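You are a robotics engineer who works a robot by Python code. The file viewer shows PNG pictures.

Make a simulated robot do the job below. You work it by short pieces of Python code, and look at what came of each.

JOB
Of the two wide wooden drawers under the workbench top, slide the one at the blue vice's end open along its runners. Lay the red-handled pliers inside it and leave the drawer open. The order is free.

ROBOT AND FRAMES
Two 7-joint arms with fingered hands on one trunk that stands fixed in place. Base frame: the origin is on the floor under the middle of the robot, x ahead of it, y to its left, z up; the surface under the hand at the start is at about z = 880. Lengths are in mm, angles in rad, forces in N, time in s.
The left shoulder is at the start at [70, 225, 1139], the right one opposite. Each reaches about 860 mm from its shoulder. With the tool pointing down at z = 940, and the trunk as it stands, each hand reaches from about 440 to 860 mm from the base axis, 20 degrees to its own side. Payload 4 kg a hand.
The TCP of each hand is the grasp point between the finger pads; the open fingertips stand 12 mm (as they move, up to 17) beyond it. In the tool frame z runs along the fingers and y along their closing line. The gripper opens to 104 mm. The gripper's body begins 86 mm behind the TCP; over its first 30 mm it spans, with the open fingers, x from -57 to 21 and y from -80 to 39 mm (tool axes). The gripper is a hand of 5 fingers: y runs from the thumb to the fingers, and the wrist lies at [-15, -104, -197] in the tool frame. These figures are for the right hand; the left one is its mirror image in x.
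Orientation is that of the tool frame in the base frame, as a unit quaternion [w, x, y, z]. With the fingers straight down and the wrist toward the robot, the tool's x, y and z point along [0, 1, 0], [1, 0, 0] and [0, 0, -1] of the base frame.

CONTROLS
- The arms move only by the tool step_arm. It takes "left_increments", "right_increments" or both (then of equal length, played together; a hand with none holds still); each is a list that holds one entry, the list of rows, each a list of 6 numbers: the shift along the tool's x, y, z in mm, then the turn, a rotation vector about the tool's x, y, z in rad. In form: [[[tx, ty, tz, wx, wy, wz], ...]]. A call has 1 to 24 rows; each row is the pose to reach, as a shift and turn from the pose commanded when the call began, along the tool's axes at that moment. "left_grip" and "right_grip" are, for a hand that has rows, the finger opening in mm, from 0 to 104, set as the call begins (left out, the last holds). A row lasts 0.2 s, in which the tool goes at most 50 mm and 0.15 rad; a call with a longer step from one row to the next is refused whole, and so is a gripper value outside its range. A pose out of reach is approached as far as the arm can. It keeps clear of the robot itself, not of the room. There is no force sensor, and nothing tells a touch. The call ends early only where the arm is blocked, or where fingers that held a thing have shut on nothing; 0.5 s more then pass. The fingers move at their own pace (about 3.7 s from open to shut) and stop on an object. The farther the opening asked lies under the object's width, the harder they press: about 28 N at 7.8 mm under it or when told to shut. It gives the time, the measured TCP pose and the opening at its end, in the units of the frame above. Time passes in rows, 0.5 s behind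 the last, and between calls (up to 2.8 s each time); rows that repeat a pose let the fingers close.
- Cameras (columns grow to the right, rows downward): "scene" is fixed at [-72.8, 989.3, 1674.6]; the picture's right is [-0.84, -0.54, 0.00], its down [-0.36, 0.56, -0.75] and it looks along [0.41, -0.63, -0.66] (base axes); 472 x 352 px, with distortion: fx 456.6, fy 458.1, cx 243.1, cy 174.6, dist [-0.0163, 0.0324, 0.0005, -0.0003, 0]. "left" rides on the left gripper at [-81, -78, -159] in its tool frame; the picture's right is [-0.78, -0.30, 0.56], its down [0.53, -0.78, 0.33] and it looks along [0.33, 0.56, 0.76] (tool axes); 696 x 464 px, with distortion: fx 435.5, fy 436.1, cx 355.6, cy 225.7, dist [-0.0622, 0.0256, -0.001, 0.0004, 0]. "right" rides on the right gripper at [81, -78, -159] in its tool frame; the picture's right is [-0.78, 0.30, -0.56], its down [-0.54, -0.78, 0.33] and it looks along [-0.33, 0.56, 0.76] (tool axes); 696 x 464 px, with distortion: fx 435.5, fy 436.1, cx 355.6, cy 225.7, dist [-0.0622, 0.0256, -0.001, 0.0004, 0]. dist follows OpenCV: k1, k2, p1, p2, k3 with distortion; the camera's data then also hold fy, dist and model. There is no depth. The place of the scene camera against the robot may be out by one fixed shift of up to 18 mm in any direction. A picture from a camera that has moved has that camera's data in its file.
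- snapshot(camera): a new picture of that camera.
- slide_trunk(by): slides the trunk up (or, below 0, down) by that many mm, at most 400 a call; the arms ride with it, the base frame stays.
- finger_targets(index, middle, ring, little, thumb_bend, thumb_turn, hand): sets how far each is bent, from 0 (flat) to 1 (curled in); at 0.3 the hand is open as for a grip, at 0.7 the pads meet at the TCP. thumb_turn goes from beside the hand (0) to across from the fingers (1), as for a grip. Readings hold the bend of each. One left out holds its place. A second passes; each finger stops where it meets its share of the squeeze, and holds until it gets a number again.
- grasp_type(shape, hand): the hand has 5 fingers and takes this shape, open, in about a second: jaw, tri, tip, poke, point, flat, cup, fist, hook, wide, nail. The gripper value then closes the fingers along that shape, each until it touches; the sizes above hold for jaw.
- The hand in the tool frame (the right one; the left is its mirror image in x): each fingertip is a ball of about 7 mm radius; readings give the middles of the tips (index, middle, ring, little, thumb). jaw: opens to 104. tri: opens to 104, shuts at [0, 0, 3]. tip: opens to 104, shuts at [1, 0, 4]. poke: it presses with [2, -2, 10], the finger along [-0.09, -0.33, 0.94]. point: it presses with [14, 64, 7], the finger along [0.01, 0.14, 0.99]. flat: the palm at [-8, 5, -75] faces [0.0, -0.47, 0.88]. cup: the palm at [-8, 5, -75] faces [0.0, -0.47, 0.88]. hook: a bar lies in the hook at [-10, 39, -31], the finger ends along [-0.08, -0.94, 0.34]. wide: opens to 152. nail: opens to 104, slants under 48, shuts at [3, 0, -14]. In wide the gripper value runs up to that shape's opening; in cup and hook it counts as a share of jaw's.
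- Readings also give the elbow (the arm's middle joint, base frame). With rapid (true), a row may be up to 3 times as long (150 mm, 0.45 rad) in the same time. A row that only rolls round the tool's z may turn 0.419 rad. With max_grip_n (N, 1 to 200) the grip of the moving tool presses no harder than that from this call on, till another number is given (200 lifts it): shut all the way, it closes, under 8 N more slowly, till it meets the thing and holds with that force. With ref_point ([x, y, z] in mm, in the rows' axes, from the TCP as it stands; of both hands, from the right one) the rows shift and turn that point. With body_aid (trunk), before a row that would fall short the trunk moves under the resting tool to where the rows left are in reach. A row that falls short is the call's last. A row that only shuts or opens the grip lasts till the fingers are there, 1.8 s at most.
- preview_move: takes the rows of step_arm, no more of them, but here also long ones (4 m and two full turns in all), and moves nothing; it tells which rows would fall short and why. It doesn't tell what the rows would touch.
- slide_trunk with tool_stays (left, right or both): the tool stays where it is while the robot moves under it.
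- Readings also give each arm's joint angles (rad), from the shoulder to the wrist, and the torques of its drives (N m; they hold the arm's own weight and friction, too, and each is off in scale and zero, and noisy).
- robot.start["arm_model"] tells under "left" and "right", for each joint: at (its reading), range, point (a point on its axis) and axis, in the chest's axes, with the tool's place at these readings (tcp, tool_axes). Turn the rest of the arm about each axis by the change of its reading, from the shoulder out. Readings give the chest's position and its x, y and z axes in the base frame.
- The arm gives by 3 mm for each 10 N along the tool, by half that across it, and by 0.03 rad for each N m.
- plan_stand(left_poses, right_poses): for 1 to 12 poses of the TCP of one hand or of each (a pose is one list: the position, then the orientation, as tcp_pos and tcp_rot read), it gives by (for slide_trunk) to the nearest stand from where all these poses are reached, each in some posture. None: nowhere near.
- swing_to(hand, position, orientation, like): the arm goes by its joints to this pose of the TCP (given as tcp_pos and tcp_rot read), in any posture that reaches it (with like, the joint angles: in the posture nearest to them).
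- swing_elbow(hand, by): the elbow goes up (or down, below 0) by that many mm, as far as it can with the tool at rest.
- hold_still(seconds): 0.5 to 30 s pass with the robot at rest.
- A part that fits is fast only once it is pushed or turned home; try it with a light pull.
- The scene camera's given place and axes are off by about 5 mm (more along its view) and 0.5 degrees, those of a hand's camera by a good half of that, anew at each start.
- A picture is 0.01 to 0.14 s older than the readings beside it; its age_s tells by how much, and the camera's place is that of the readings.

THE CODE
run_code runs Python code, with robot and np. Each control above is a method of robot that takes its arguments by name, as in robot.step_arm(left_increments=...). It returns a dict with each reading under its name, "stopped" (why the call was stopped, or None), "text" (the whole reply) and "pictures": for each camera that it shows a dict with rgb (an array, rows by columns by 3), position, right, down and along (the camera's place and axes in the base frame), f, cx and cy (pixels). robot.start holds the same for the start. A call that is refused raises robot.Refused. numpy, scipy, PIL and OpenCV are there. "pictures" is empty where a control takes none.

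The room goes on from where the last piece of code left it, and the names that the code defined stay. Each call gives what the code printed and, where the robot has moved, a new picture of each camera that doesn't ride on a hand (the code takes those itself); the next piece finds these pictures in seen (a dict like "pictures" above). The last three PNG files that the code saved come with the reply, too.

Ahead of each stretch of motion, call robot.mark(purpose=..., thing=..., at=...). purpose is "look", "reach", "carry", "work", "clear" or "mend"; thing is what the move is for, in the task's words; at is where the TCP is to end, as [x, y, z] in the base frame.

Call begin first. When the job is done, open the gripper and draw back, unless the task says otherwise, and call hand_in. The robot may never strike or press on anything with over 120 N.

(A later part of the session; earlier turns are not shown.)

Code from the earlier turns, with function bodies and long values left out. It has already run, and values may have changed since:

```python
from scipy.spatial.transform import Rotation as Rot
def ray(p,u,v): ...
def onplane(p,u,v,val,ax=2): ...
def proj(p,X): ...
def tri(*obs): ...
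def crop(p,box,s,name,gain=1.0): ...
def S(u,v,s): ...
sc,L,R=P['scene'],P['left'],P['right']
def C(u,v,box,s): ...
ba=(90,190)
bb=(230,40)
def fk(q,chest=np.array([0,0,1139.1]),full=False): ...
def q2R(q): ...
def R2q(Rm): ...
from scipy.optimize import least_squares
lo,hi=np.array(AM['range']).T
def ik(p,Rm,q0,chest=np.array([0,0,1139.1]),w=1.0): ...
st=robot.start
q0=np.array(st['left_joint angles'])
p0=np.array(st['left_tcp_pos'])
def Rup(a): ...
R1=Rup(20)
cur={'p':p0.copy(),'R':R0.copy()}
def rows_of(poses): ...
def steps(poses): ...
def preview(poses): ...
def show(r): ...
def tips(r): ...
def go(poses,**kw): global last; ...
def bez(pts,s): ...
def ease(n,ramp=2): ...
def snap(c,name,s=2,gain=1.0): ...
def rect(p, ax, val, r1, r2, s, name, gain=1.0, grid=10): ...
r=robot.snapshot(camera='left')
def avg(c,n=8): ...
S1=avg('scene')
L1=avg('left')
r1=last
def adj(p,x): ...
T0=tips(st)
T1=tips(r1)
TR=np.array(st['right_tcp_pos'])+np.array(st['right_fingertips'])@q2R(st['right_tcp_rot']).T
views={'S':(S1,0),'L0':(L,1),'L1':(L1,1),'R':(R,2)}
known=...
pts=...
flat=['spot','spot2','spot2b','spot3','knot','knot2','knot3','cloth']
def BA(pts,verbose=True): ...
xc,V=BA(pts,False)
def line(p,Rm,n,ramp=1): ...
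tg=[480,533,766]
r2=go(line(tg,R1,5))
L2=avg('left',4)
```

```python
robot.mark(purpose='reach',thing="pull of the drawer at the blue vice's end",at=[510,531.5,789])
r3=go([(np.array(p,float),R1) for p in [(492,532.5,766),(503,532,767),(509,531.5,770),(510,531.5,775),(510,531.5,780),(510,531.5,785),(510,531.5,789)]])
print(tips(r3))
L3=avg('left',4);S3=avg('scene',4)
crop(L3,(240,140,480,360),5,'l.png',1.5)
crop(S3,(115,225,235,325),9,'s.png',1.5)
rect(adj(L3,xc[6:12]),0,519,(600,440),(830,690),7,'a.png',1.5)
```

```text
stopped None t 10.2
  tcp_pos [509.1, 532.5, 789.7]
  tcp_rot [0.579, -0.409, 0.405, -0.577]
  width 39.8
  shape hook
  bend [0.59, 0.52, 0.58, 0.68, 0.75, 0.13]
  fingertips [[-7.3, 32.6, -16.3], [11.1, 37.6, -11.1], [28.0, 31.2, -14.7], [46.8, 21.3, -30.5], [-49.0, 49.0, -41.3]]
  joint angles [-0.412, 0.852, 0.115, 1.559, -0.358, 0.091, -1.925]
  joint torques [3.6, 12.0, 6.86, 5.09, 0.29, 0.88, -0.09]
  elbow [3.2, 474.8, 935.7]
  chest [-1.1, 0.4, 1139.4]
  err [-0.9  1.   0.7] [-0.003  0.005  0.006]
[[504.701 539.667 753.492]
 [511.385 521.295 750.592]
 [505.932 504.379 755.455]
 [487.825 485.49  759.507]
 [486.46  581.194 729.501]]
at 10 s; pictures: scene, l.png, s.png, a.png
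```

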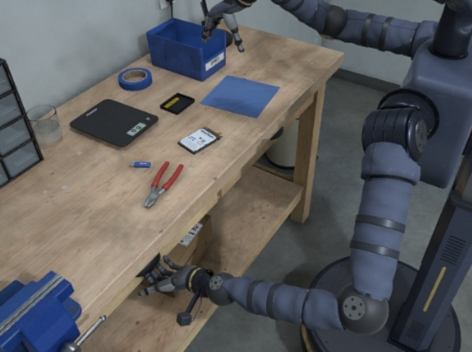

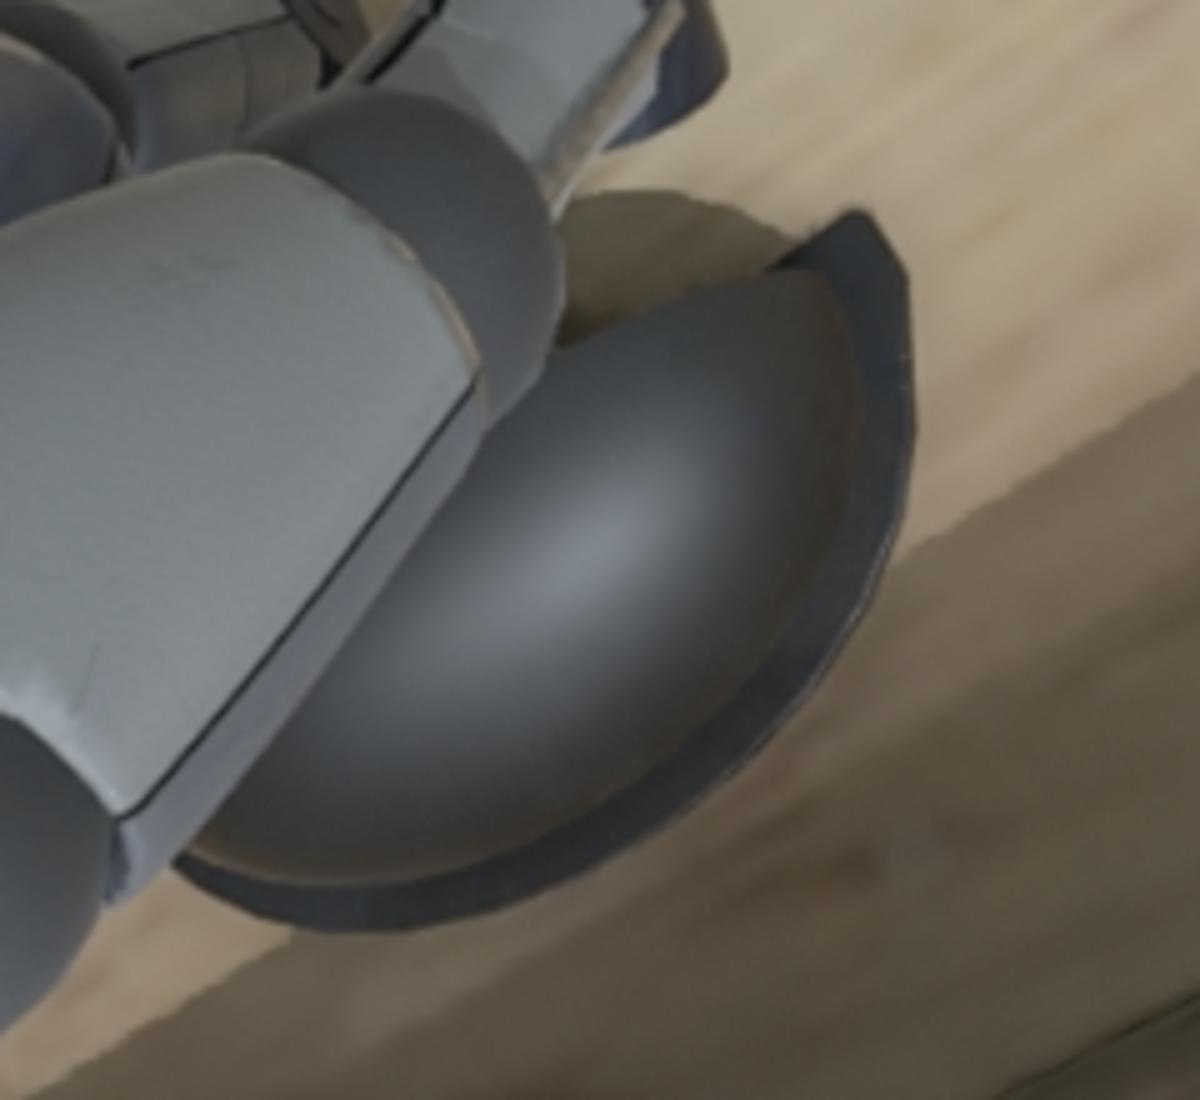

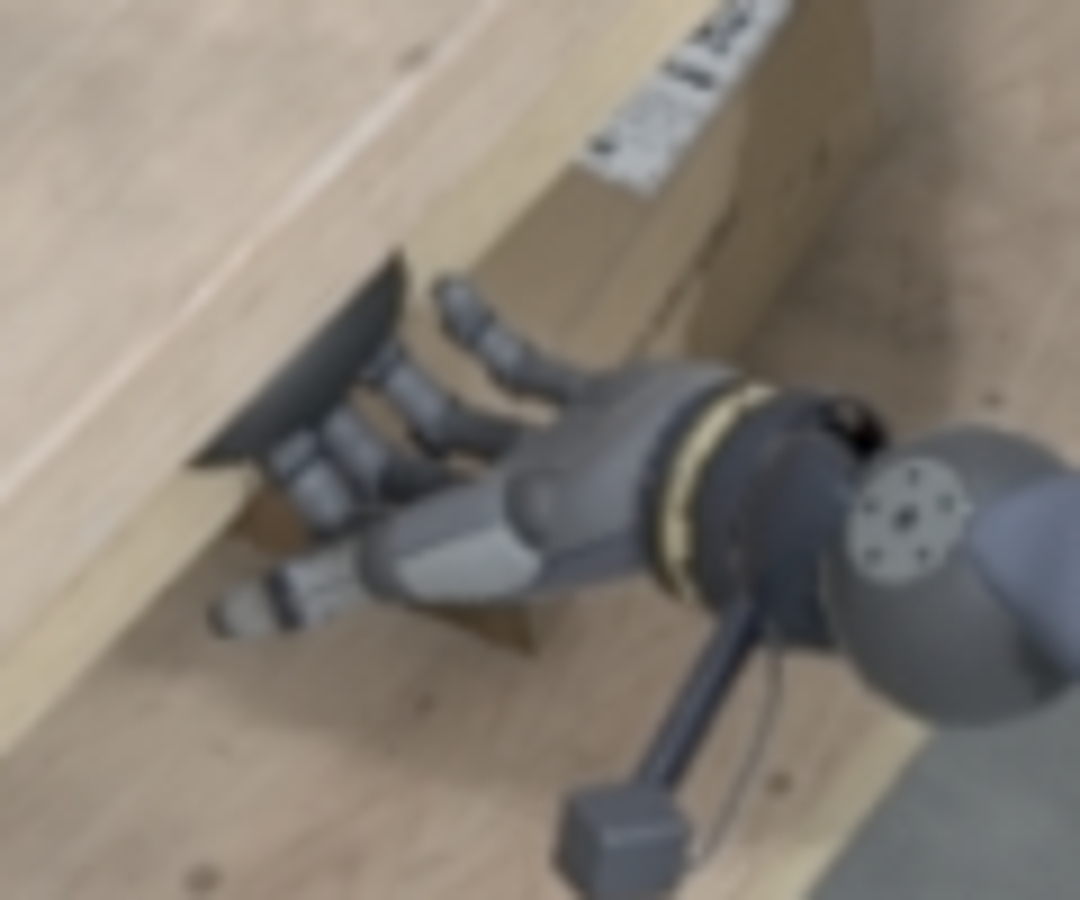

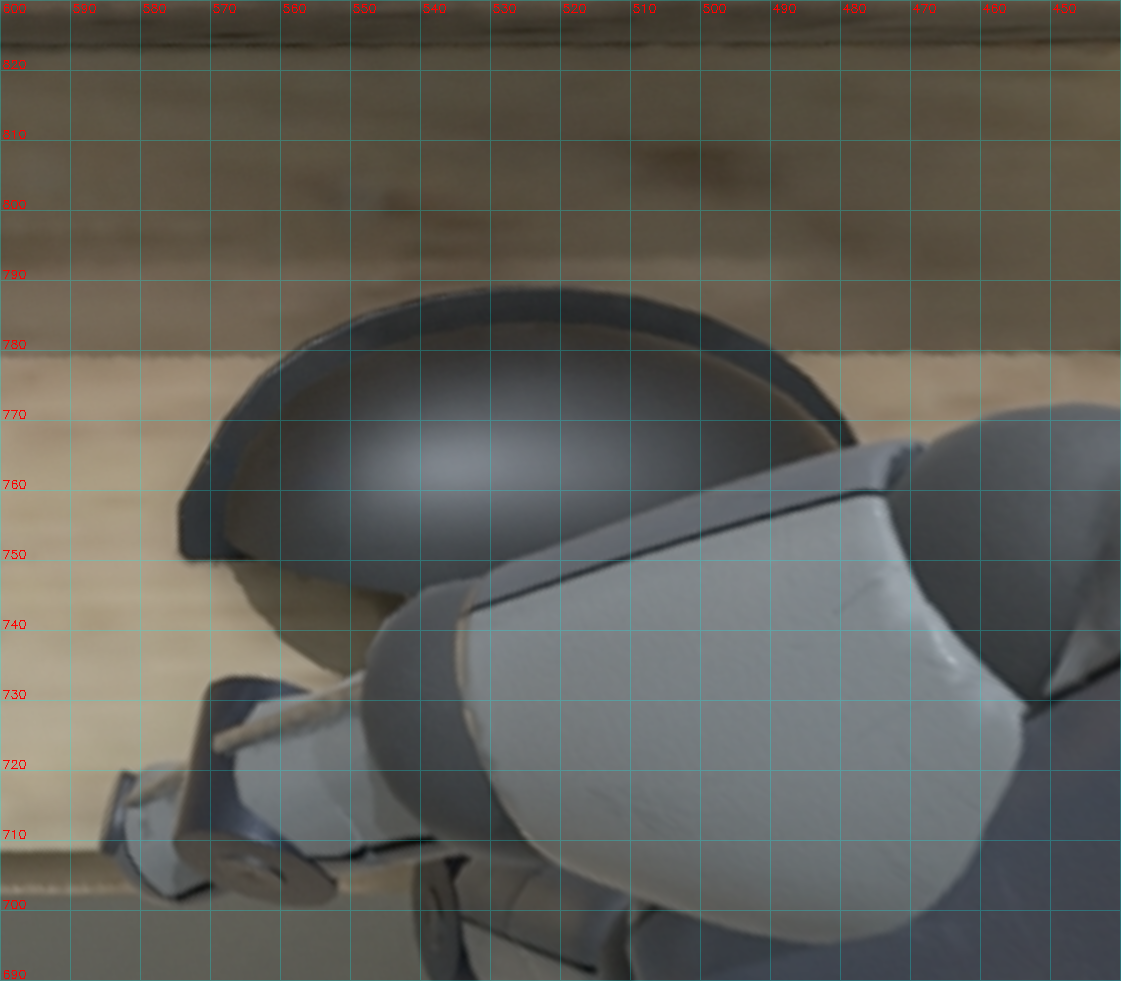

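```python
print('edge',onplane(V['S'],*C(797,93,bb,7),879),onplane(V['S'],*C(380,535,ba,8),879),'back',onplane(V['S'],*S(300,245,3),879))
poses=[(np.array(p,float),R1) for p in [(509.5,531.5,792.5),(506,531.5,793),(500,531.5,793),(492,531.5,793),(482,531.5,793)]]
robot.mark(purpose='work',thing="drawer at the blue vice's end",at=[482,531.5,793])
r4=go(poses);print(tips(r4))
L4=avg('left',2);S4=avg('scene',4)
crop(S4,(115,225,235,325),9,'s.png',1.5)
crop(L4,(240,140,480,360),4,'l.png',1.5)
```

```text
edge [ 470.589 -545.023  879.   ] [467.557 581.704 879.   ] back [1088.809   92.911  879.   ]
stopped None t 11.8
  tcp_pos [485.6, 532.3, 794.5]
  tcp_rot [0.582, -0.405, 0.4, -0.58]
  width 39.8
  shape hook
  bend [0.59, 0.52, 0.58, 0.67, 0.75, 0.13]
  fingertips [[-7.7, 33.0, -15.8], [11.1, 37.6, -11.1], [28.0, 31.3, -16.3], [46.7, 21.7, -29.6], [-49.0, 49.0, -41.3]]
  joint angles [-0.515, 0.81, 0.211, 1.62, -0.374, 0.113, -1.936]
  joint torques [-1.38, 9.92, 5.94, 3.19, 0.26, 0.35, -0.12]
  elbow [-23.4, 465.8, 935.7]
  chest [2.1, -0.7, 1138.9]
  err [3.6 0.8 1.5] [-0.004 -0.01   0.006]
[[482.356 539.826 758.02 ]
 [488.492 521.054 755.444]
 [481.517 504.126 759.586]
 [465.811 485.345 763.979]
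 [463.843 580.908 733.907]]
at 12 s; pictures: scene, s.png, l.png
```

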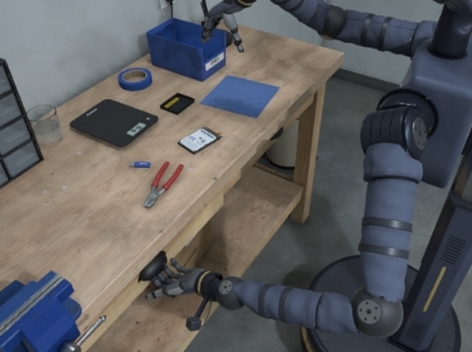

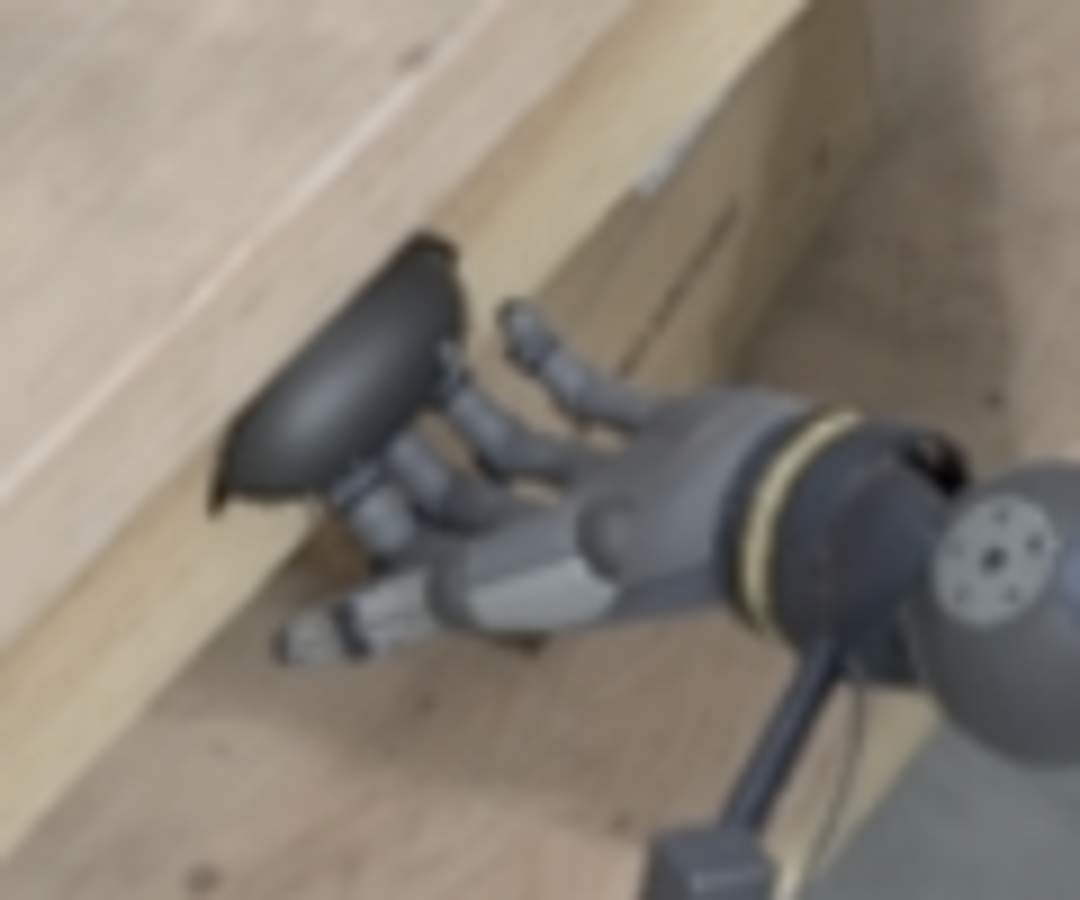

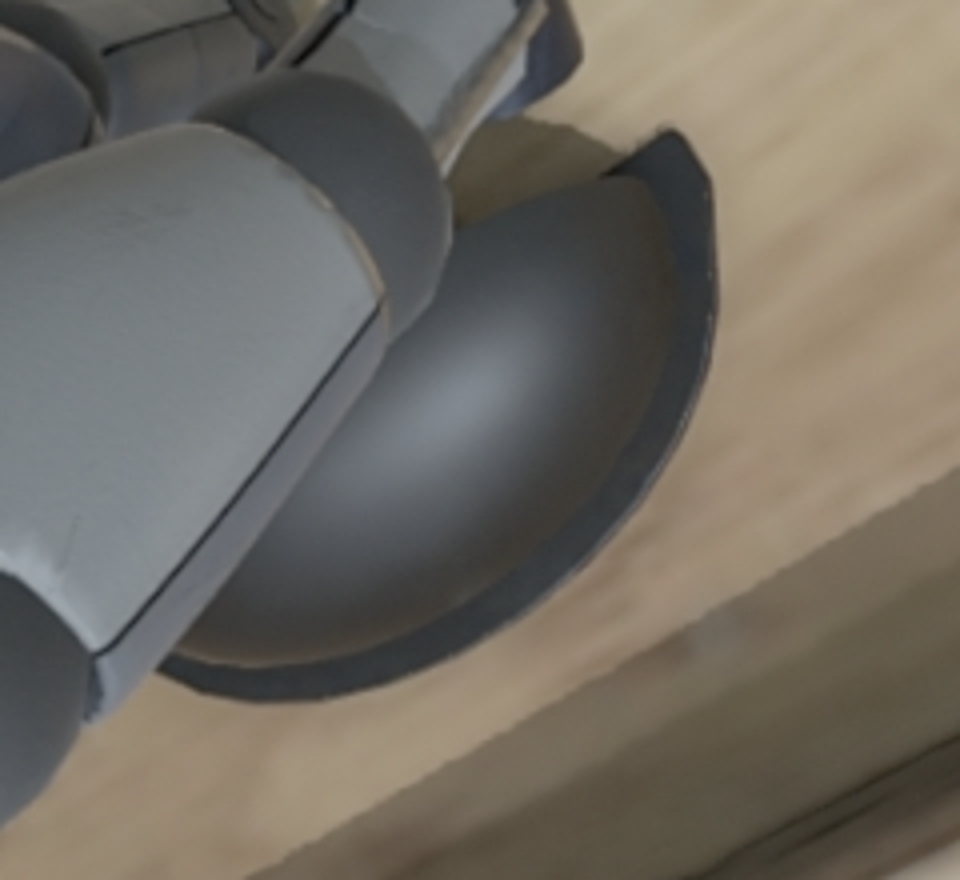

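```python
tg=[300,531.5,793]
poses=line(tg,R1,12,2)
preview(poses+[(np.array([x,531.5,793.]),R1) for x in (270,240,220)]+[(np.array([215,531.5,765.]),R1),(np.array([170,540,765.]),R1)])
robot.mark(purpose='work',thing="drawer at the blue vice's end",at=tg)
r5=go(poses);print(tips(r5))
L5=avg('left',2);S5=avg('scene',4)
crop(S5,(0,0,472,352),3,'s.png',1.2)
crop(L5,(0,0,696,464),2,'l.png',1.3)
```

```text
[45.796  0.   ] every row is in reach
left fingertips at the last pose, as now bent (base frame): [[165.0, 548.0, 729.0], [171.0, 529.0, 727.0], [165.0, 512.0, 731.0], [148.0, 493.0, 735.0], [146.0, 589.0, 705.0]]
stopped None t 14.6
  tcp_pos [303.9, 532.1, 793.3]
  tcp_rot [0.582, -0.404, 0.401, -0.581]
  width 39.8
  shape hook
  bend [0.59, 0.52, 0.58, 0.67, 0.75, 0.13]
  fingertips [[-8.2, 32.8, -17.1], [11.1, 37.6, -11.1], [28.0, 31.3, -16.3], [46.7, 21.7, -29.6], [-49.0, 49.0, -41.3]]
  joint angles [-1.004, 0.496, 0.581, 1.799, -0.374, 0.422, -2.063]
  joint torques [-9.14, 2.24, 5.73, 2.65, 0.32, 0.52, -0.19]
  elbow [-157.1, 393.1, 972.2]
  chest [1.9, -0.9, 1138.9]
  err [3.9 0.6 0.3] [-0.003 -0.011  0.004]
[[299.417 540.185 756.557]
 [306.792 520.905 754.23 ]
 [299.767 503.991 758.34 ]
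 [284.006 485.246 762.692]
 [282.327 580.861 732.763]]
at 15 s; pictures: scene, s.png, l.png
```

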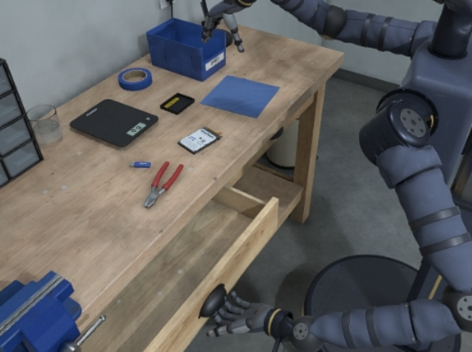

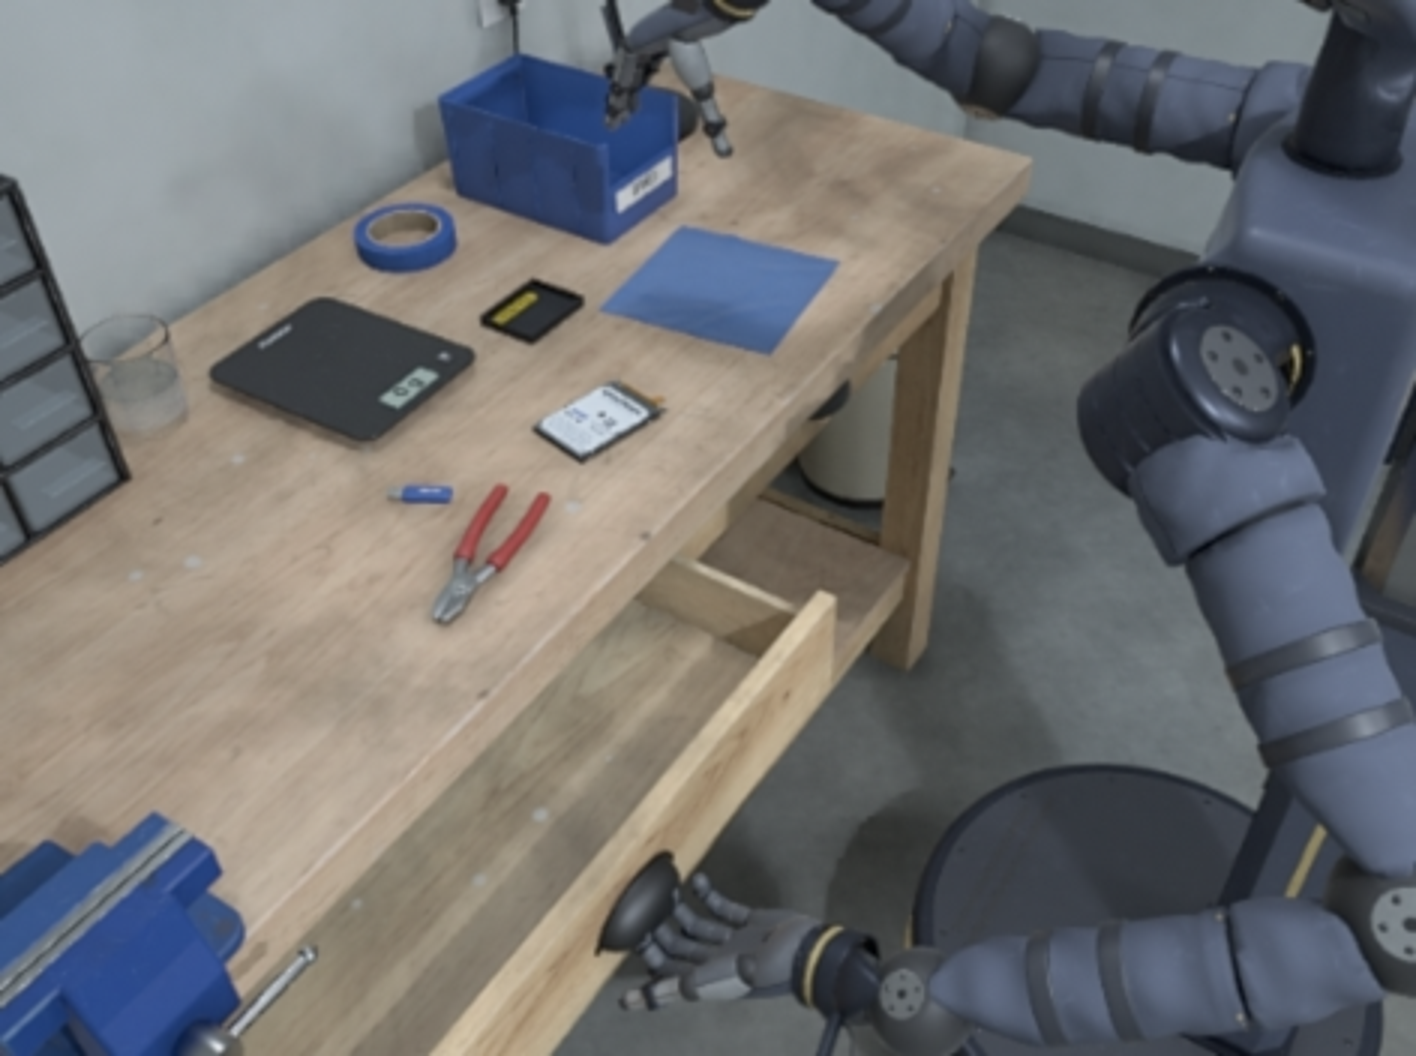

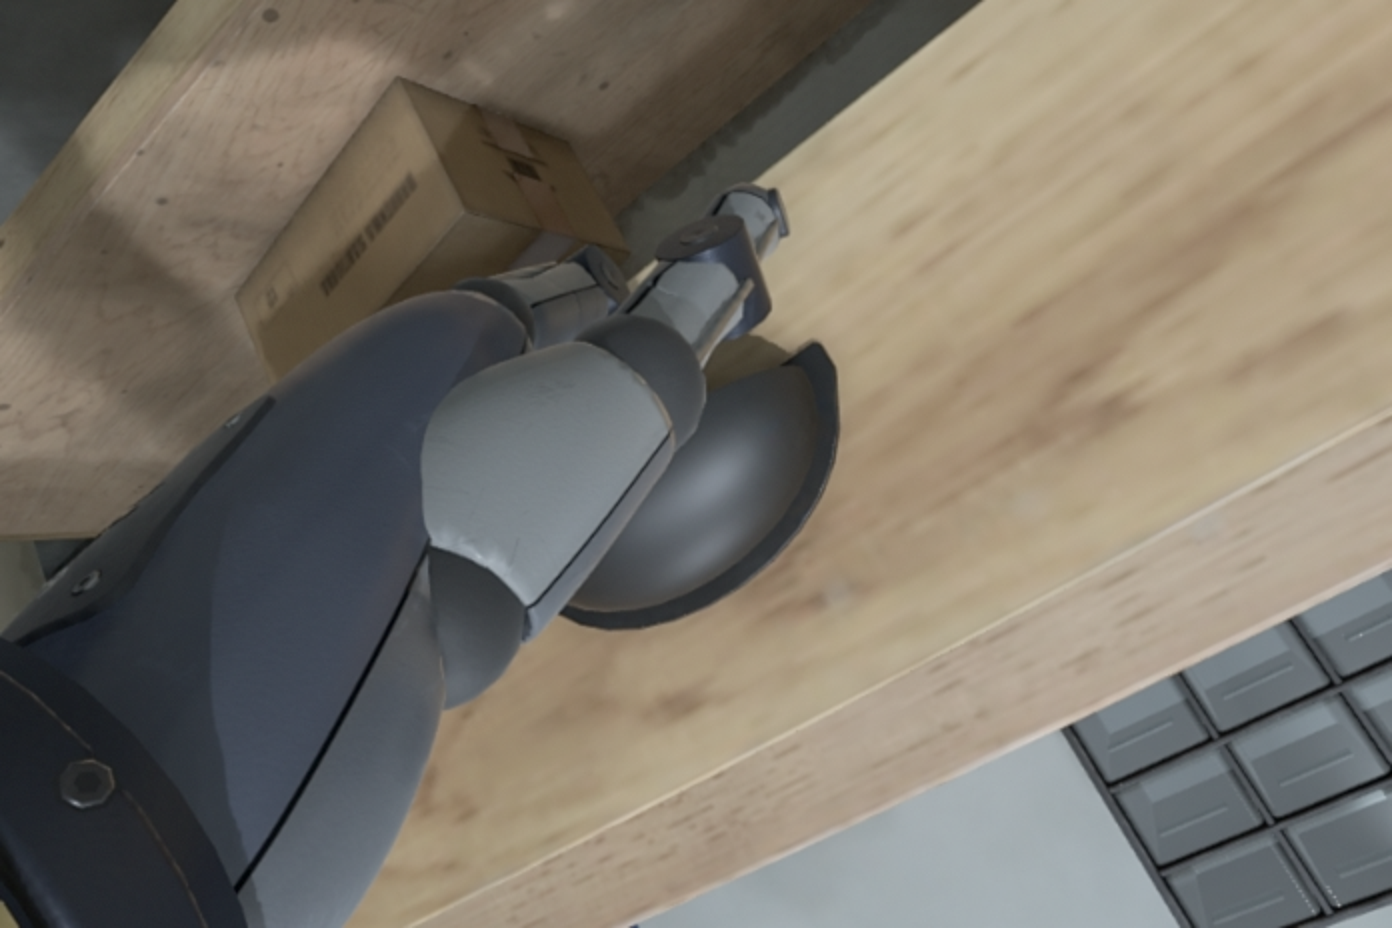

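```python
robot.mark(purpose='work',thing="drawer at the blue vice's end",at=[242,531.5,793])
for x in (271,242):
    r6=go(line([x,531.5,793],R1,3,0))
    if r6['stopped'] or r6['left_tcp_pos'][0]-x>7 or r6['left_bend'][0]<.56: break
S6=avg('scene',4);L6=avg('left',1)
crop(S6,(0,0,472,352),3,'s.png',1.2)
Sa=adj(S6,xc[:6])
rect(Sa,2,824,(800,150),(520,200),2,'a.png',1.2,20)
rect(V['L0'],2,886,(490,250),(720,500),5,'b.png',1.2,10)
```

```text
stopped None t 15.7
  tcp_pos [275.4, 531.2, 793.8]
  tcp_rot [0.581, -0.404, 0.401, -0.581]
  width 40.0
  shape hook
  bend [0.6, 0.52, 0.58, 0.67, 0.75, 0.13]
  fingertips [[-8.2, 32.8, -17.1], [11.1, 37.6, -11.1], [28.0, 31.3, -16.3], [46.7, 21.7, -29.6], [-49.0, 49.0, -41.3]]
  joint angles [-1.059, 0.454, 0.607, 1.798, -0.339, 0.487, -2.108]
  joint torques [-10.06, 1.87, 6.15, 2.15, 0.45, 0.59, -0.23]
  elbow [-178.2, 380.9, 980.8]
  chest [1.8, -0.9, 1138.9]
  err [ 4.4 -0.3  0.8] [-0.003 -0.01   0.002]
stopped None t 16.8
  tcp_pos [247.5, 529.5, 795.3]
  tcp_rot [-0.581, 0.403, -0.402, 0.582]
  width 39.9
  shape hook
  bend [0.59, 0.52, 0.58, 0.67, 0.75, 0.13]
  fingertips [[-8.2, 32.8, -17.1], [11.1, 37.6, -11.1], [28.0, 31.3, -16.3], [46.7, 21.7, -29.6], [-49.0, 49.0, -41.3]]
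  joint angles [-1.105, 0.401, 0.641, 1.792, -0.342, 0.557, -2.122]
  joint torques [-11.09, 1.0, 5.25, 2.05, 0.35, 0.92, -0.29]
  elbow [-191.4, 361.7, 993.0]
  chest [1.8, -0.8, 1138.9]
  err [ 5.5 -2.   2.3] [-0.002 -0.011 -0.   ]
at 17 s; pictures: scene, s.png, a.png, b.png
```

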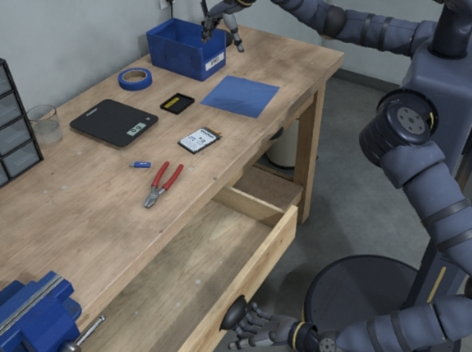

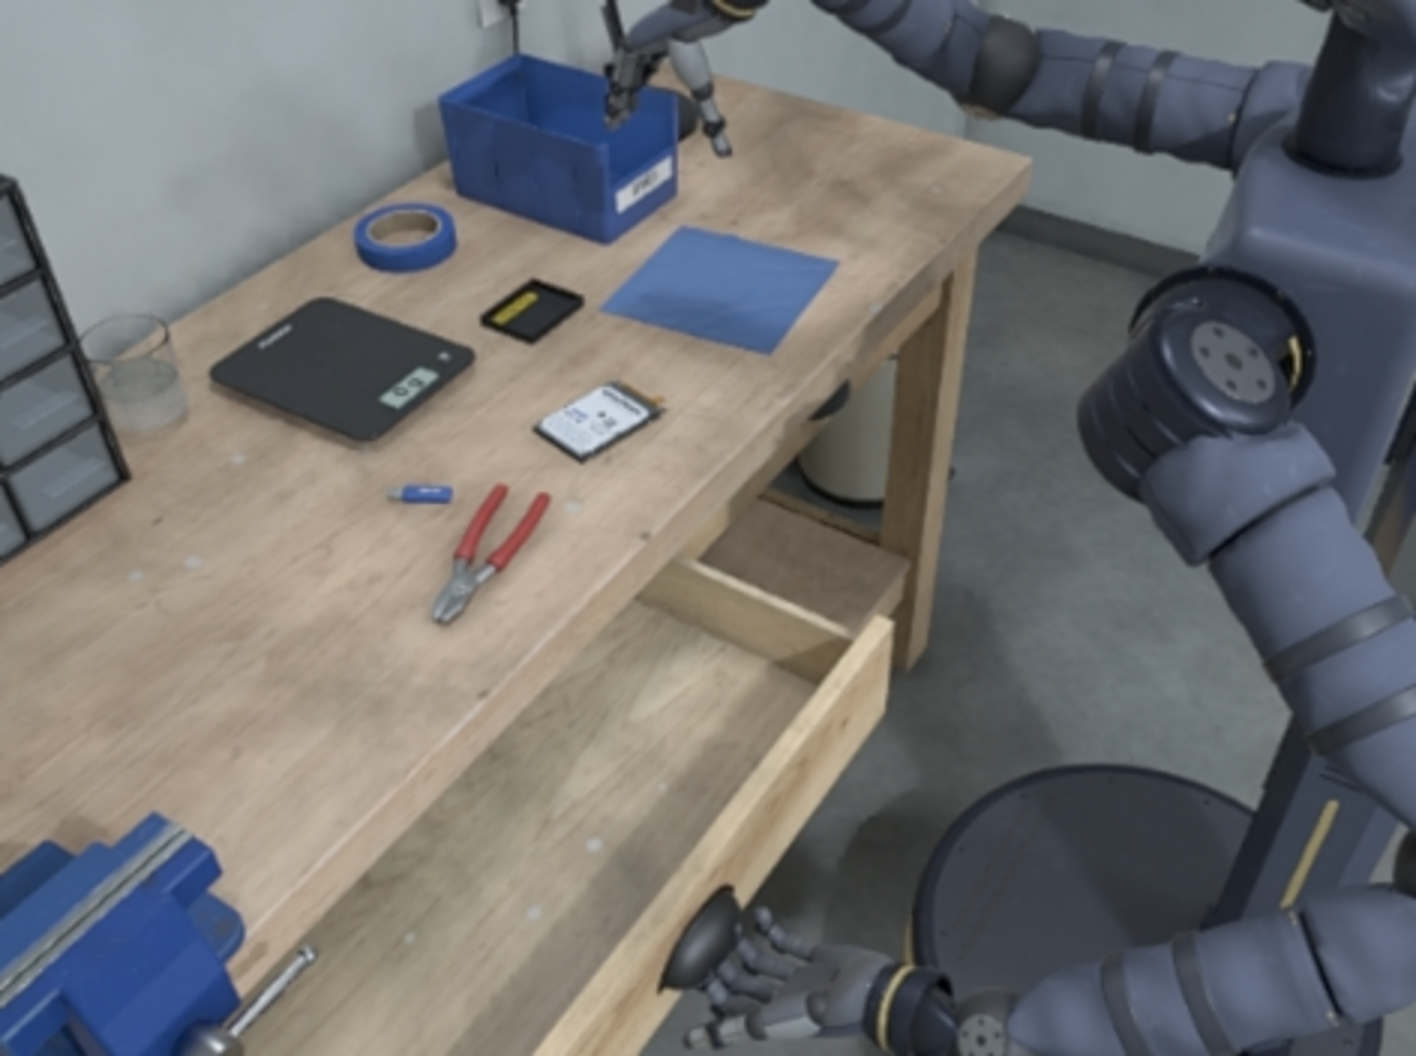

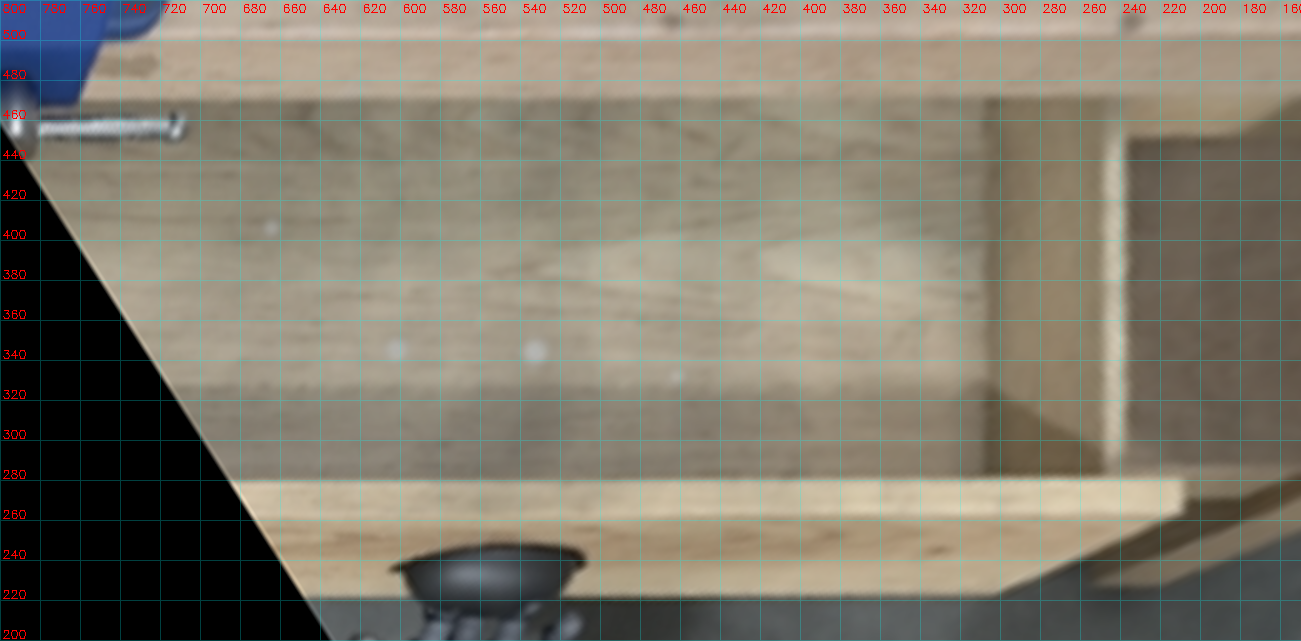

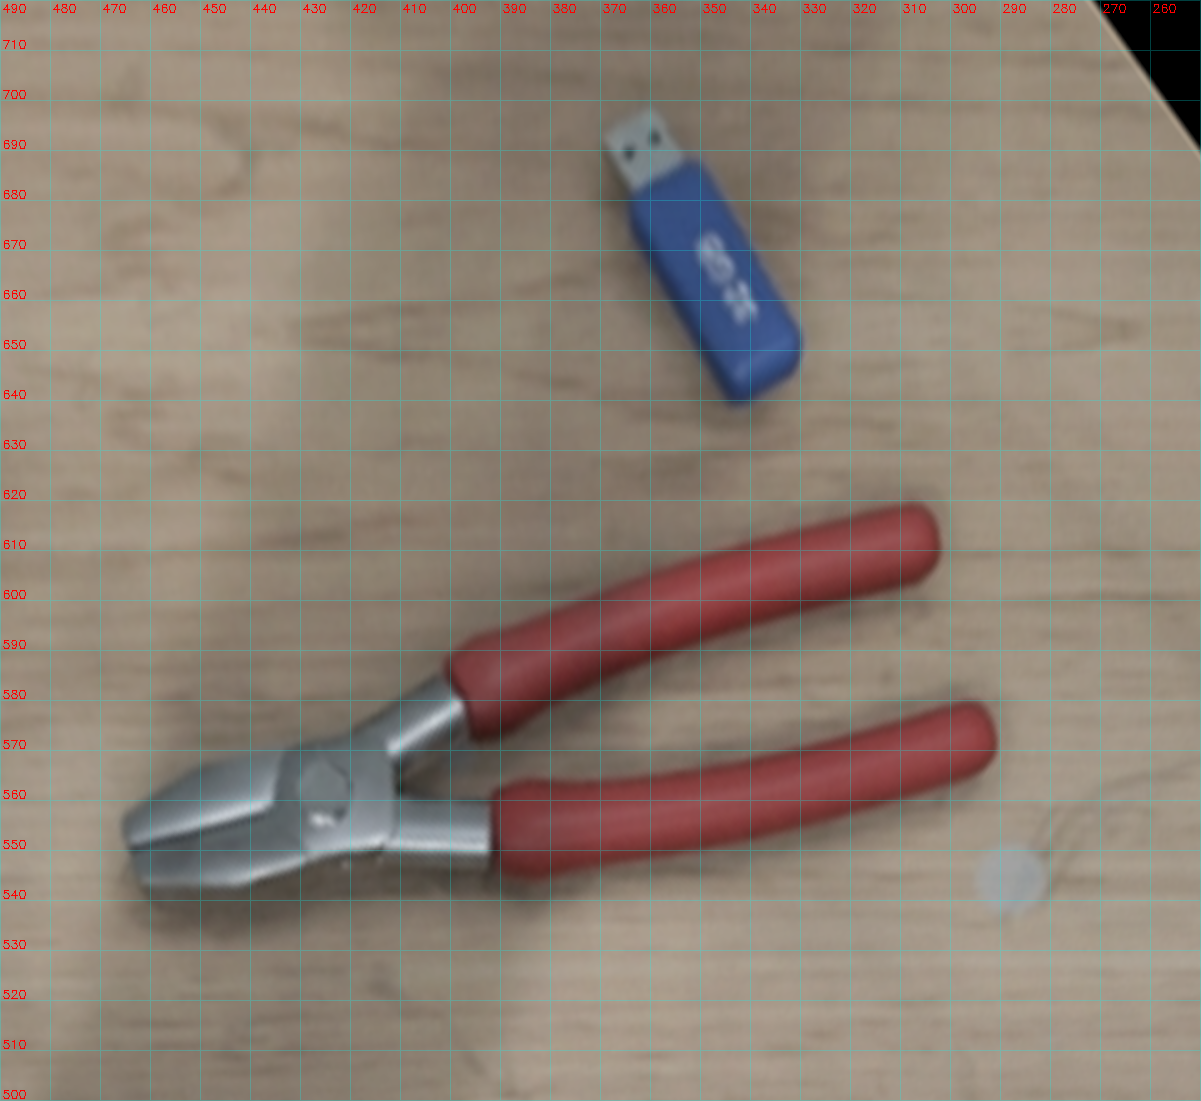

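```python
boxes={'bench':([467,-550,830],[1090,1050,880]),'front':([261,208,707],[280,834,824]),'cup':([235,470,750],[261,573,789]),'vice':([380,715,830],[700,950,1060]),'side':([280,215,707],[520,240,815])}
def sd(P,b):
    l,h=np.array(b[0]),np.array(b[1]);d=np.maximum(l-P,P-h);return np.linalg.norm(np.maximum(d,0))+min(d.max(),0)
body=[((10,15,-90),38),((15,-25,-110),40),((15,-55,-132),45),((15,-104,-197),48),((-86,-86,-170),35)]
hookS=body+[(t,8) for t in r6['left_fingertips']]+[((x,y,z),9) for x in (-10,11,30,48) for y,z in ((50,-22),(65,-42),(50,-75))]
def clear(poses,q,sph,skip=0):
    q=np.array(q)
    for i,(p,Rm) in enumerate(poses):
        q,e=ik(p,Rm,q);J=fk(q,full=True)[2]
        Sx=[(p+Rm@np.array(c),r) for c,r in sph]+[(J[5]+(J[3]-J[5])*s,55) for s in (.25,.5,.75,1)]
        m=min((sd(P,b)-r,n,j) for j,(P,r) in enumerate(Sx) for n,b in boxes.items())
        print(i,np.round(p),np.round(q,2),round(e,1),'elb',np.round(J[3]),round(m[0]),m[1:])
def Rdown(yaw):
    return Rot.from_euler('z',yaw,degrees=True).as_matrix()@np.array([[0,1,0],[1,0,0],[0,0,-1.]]).T
Rg=Rdown(13.9)
w=Rot.from_matrix(R1.T@Rg).as_rotvec()
if w[1]>0: w=w*(1-2*np.pi/np.linalg.norm(w))
print(w,np.linalg.norm(w))
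Rs=lambda s:R1@Rot.from_rotvec(w*s).as_matrix()
A=[(np.array(p,float),Rs(s)) for p,s in [((246,531.5,786),0),((245,531.5,774),0),((238,532,764),0),((222,534,761),0),((206,537,770),0),((199,542,795),.01),((198,548,830),.03),((200,554,868),.06),((205,558,895),.09)]]
pre=np.array([568,376,965.])
B=[(bez([A[-1][0],[230,590,1020],[520,500,1050],pre],s),Rs(.09+.91*s)) for s in ease(22,1)]
clear(A+B,r6['left_joint angles'],hookS)
print(steps(A+B).max(0))
preview(A+B[1::2]);
```

```text
[ 0.326 -2.674 -1.872] 3.2805134326552112
0 [246. 532. 786.] [-1.09  0.41  0.63  1.77 -0.35  0.56 -2.13] 0.0 elb [-187.  367.  987.] -9 ('cup', 7)
1 [245. 532. 774.] [-1.06  0.4   0.61  1.73 -0.35  0.58 -2.15] 0.0 elb [-183.  365.  979.] 3 ('cup', 7)
2 [238. 532. 764.] [-1.05  0.39  0.6   1.69 -0.36  0.61 -2.16] 0.0 elb [-182.  361.  975.] 13 ('front', 6)
3 [222. 534. 761.] [-1.06  0.37  0.62  1.67 -0.35  0.66 -2.18] 0.0 elb [-187.  355.  977.] 22 ('cup', 7)
4 [206. 537. 770.] [-1.1   0.36  0.64  1.67 -0.34  0.69 -2.18] 0.0 elb [-195.  351.  988.] 25 ('cup', 6)
5 [199. 542. 795.] [-1.15  0.33  0.71  1.74 -0.38  0.69 -2.08] 0.0 elb [-205.  344. 1000.] 25 ('cup', 6)
6 [198. 548. 830.] [-1.15  0.25  0.83  1.84 -0.56  0.69 -1.81] 0.0 elb [-213.  321.  998.] 26 ('cup', 6)
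7 [200. 554. 868.] [-1.15  0.19  0.95  1.96 -0.7   0.67 -1.52] 0.0 elb [-219.  303.  998.] 36 ('cup', 13)
8 [205. 558. 895.] [-1.15  0.16  1.01  2.05 -0.8   0.64 -1.28] 0.0 elb [-221.  295.  998.] 45 ('cup', 11)
9 [207. 560. 904.] [-1.15  0.15  1.03  2.09 -0.85  0.61 -1.15] 0.0 elb [-222.  292.  998.] 48 ('cup', 11)
10 [214. 563. 920.] [-1.15  0.14  1.06  2.17 -0.97  0.55 -0.86] 0.0 elb [-222.  289.  998.] 52 ('front', 14)
11 [224. 564. 936.] [-1.15  0.15  1.09  2.25 -1.16  0.48 -0.5 ] 0.0 elb [-222.  292.  999.] 52 ('front', 11)
12 [237. 564. 949.] [-1.15  0.18  1.11  2.33 -1.45  0.43 -0.04] 0.0 elb [-220.  302. 1000.] 57 ('front', 11)
13 [253. 563. 962.] [-1.04  0.19  1.15  2.41 -1.8   0.55  0.44] 0.0 elb [-202.  305.  969.] 63 ('front', 9)
14 [270. 560. 973.] [-0.89  0.22  1.18  2.47 -2.04  0.73  0.8 ] 0.0 elb [-173.  315.  933.] 70 ('front', 9)
15 [289. 555. 983.] [-0.75  0.29  1.17  2.51 -2.21  0.92  1.08] 1.0 elb [-137.  337.  907.] 83 ('front', 9)
16 [310. 550. 992.] [-0.64  0.4   1.12  2.51 -2.32  1.08  1.33] 8.6 elb [-100.  370.  895.] 98 ('front', 9)
17 [332. 543. 999.] [-0.51  0.52  1.03  2.51 -2.44  1.25  1.59] 9.9 elb [-58. 404. 892.] 118 ('front', 9)
18 [ 355.  535. 1004.] [-0.38  0.63  0.91  2.51 -2.53  1.42  1.82] 4.3 elb [-14. 431. 895.] 122 ('bench', 11)
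19 [ 378.  526. 1009.] [-0.23  0.71  0.77  2.49 -2.6   1.55  2.03] 0.0 elb [ 28. 451. 902.] 113 ('bench', 9)
20 [ 401.  515. 1012.] [-0.07  0.78  0.62  2.43 -2.63  1.66  2.2 ] 0.0 elb [ 70. 465. 912.] 104 ('bench', 9)
21 [ 424.  504. 1013.] [ 0.1   0.81  0.47  2.36 -2.66  1.75  2.35] 0.0 elb [110. 469. 920.] 102 ('bench', 9)
22 [ 447.  492. 1013.] [ 0.27  0.79  0.33  2.28 -2.7   1.82  2.48] 0.0 elb [148. 464. 925.] 96 ('front', 25)
23 [ 469.  479. 1011.] [ 0.4   0.74  0.24  2.2  -2.74  1.87  2.58] 0.0 elb [181. 452. 926.] 75 ('front', 25)
24 [ 490.  465. 1008.] [ 0.51  0.69  0.17  2.12 -2.78  1.91  2.68] 0.0 elb [210. 436. 927.] 60 ('front', 25)
25 [ 509.  450. 1004.] [ 0.58  0.62  0.13  2.05 -2.82  1.94  2.77] 0.0 elb [233. 419. 927.] 52 ('front', 25)
26 [526. 435. 998.] [ 0.64  0.56  0.12  1.98 -2.86  1.95  2.86] 0.0 elb [252. 401. 927.] 48 ('front', 25)
27 [541. 419. 991.] [ 0.67  0.52  0.1   1.93 -2.86  1.94  2.99] 0.0 elb [263. 389. 927.] 48 ('front', 25)
28 [554. 402. 981.] [ 0.68  0.44  0.18  1.87 -2.86  1.94  3.  ] 18.3 elb [273. 368. 921.] 42 ('front', 25)
29 [564. 385. 971.] [ 0.68  0.36  0.28  1.83 -2.86  1.92  3.  ] 38.8 elb [279. 345. 913.] 34 ('front', 25)
30 [568. 376. 965.] [ 0.68  0.31  0.33  1.82 -2.86  1.91  3.  ] 48.7 elb [280. 333. 908.] 29 ('front', 25)
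[38.523  0.142]
[51.502  0.284] left hand would fall short: row 13, 14, 15, 16, 17, 18, 19, 20 (row 13: joint 4 at its end (1 is at the shoulder); short by 23.0 mm and 0.14 rad; another posture of the arm reaches the last pose; with body_aid the robot looks for a place from which the rows are in reach)
left fingertips at the last pose, as now bent (base frame): [[601.0, 376.0, 982.0], [601.0, 395.0, 976.0], [591.0, 411.0, 981.0], [578.0, 427.0, 995.0], [627.0, 340.0, 1007.0]]
at 17 s; pictures: scene
```

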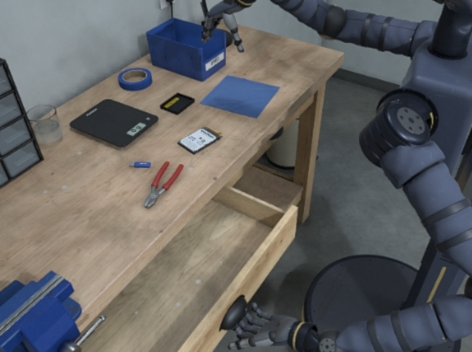

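```python
A0=[(np.array(p,float),R1) for p in [(246,531.5,786),(245,531.5,774),(238,532,764),(222,534,762)]]
q=np.array(r6['left_joint angles'])
for p,Rm in A0: q,e=ik(p,Rm,q)
qa=q.copy()
qb=q0.copy()
for s in np.linspace(0,1,8): qb,e=ik(p0+s*(pre-p0),Rdown(13.9*s),qb)
print(qa,qb,e)
Cs=np.array([c for c,r in hookS],float);Rr=np.array([r for c,r in hookS],float)
BL=np.array([b[0] for b in boxes.values()],float);BH=np.array([b[1] for b in boxes.values()],float)
def mind(q):
    p,Rm,J=fk(q,full=True)
    Pn=np.vstack([p+Cs@Rm.T,[J[5]+(J[3]-J[5])*s for s in (.25,.5,.75,1)]]);rr=np.r_[Rr,[55]*4]
    d=np.maximum(BL[None]-Pn[:,None],Pn[:,None]-BH[None]);dd=np.linalg.norm(np.maximum(d,0),axis=2)+np.minimum(d.max(2),0)
    return (dd.min(1)-rr).min(),p
ss=np.linspace(0,1,41)
def path(x): 
    c=[qa]+list(x.reshape(-1,7))+[qb];return np.array([bez(c,s) for s in ss])
def f(x):
    Q=path(x);D=[mind(q) for q in Q];d=np.array([a for a,b in D]);Pp=np.array([b for a,b in D])
    need=np.minimum(20+ss*120,55)
    return np.r_[np.maximum(need-d,0)*.5,30*np.diff(Q,axis=0).ravel(),.12*np.diff(Pp,axis=0).ravel(),100*np.maximum(Q-(hi-.08),0).ravel(),100*np.maximum(lo+.06-Q,0).ravel()]
x0=np.array([qa+(qb-qa)*s for s in (.05,.15,.3,.5,.8)]).ravel()
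so=least_squares(f,x0,max_nfev=40)
Q=path(so.x)
for q in Q[::2]:
    d,p=mind(q);Rm=fk(q)[1];print(np.round(q,2),np.round(p),round(d),np.round(Rot.from_matrix(R1.T@Rm).as_rotvec(),2))
```

```text
[-1.064  0.372  0.616  1.669 -0.353  0.655 -2.178] [ 0.75   0.914 -0.357  1.847  0.76  -1.639  0.624] 0.0009424767353158225
[-1.06  0.37  0.62  1.67 -0.35  0.66 -2.18] [222. 534. 762.] 21 [-0. -0.  0.]
[-1.09  0.28  0.68  1.78 -0.39  0.45 -2.09] [204. 561. 771.] 25 [-0.05 -0.2   0.07]
[-1.09  0.19  0.74  1.88 -0.43  0.23 -2.  ] [183. 596. 789.] 32 [-0.07 -0.42  0.16]
[-1.09  0.14  0.8   1.98 -0.47  0.01 -1.89] [162. 627. 816.] 41 [-0.05 -0.63  0.23]
[-1.07  0.11  0.84  2.07 -0.49 -0.2  -1.78] [147. 649. 848.] 58 [ 0.   -0.83  0.28]
[-1.05  0.13  0.86  2.16 -0.5  -0.41 -1.67] [143. 661. 882.] 65 [ 0.09 -0.99  0.28]
[-1.01  0.17  0.87  2.25 -0.49 -0.6  -1.55] [149. 664. 913.] 54 [ 0.21 -1.13  0.24]
[-0.97  0.23  0.85  2.32 -0.47 -0.78 -1.43] [165. 660. 936.] 58 [ 0.33 -1.24  0.15]
[-0.9   0.31  0.83  2.38 -0.43 -0.94 -1.31] [188. 651. 951.] 63 [ 0.44 -1.34  0.  ]
[-0.81  0.39  0.79  2.42 -0.38 -1.08 -1.17] [217. 639. 958.] 62 [ 0.54 -1.43 -0.19]
[-0.7   0.47  0.73  2.43 -0.31 -1.2  -1.03] [250. 625. 960.] 56 [ 0.62 -1.51 -0.4 ]
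[-0.57  0.54  0.67  2.43 -0.23 -1.3  -0.88] [288. 609. 959.] 75 [ 0.68 -1.59 -0.64]
[-0.43  0.61  0.6   2.41 -0.15 -1.38 -0.73] [330. 591. 958.] 81 [ 0.71 -1.66 -0.88]
[-0.27  0.67  0.52  2.37 -0.05 -1.45 -0.56] [375. 570. 960.] 59 [ 0.7  -1.73 -1.13]
[-0.1   0.72  0.42  2.31  0.06 -1.5  -0.39] [420. 544. 964.] 61 [ 0.67 -1.81 -1.35]
[ 0.05  0.77  0.31  2.25  0.18 -1.54 -0.22] [461. 514. 969.] 82 [ 0.6  -1.89 -1.55]
[ 0.2   0.82  0.18  2.18  0.3  -1.57 -0.05] [495. 482. 971.] 97 [ 0.51 -2.   -1.69]
[ 0.34  0.88  0.04  2.11  0.42 -1.6   0.13] [518. 452. 969.] 98 [ 0.43 -2.14 -1.77]
[ 0.47  0.92 -0.11  2.03  0.54 -1.62  0.3 ] [533. 427. 961.] 90 [ 0.38 -2.3  -1.8 ]
[ 0.6   0.94 -0.25  1.95  0.66 -1.63  0.47] [546. 404. 954.] 81 [ 0.35 -2.49 -1.81]
[ 0.75  0.91 -0.36  1.85  0.76 -1.64  0.62] [568. 376. 965.] 88 [-0.3   2.45  1.71]
at 17 s; pictures: none, as the robot has not moved
```

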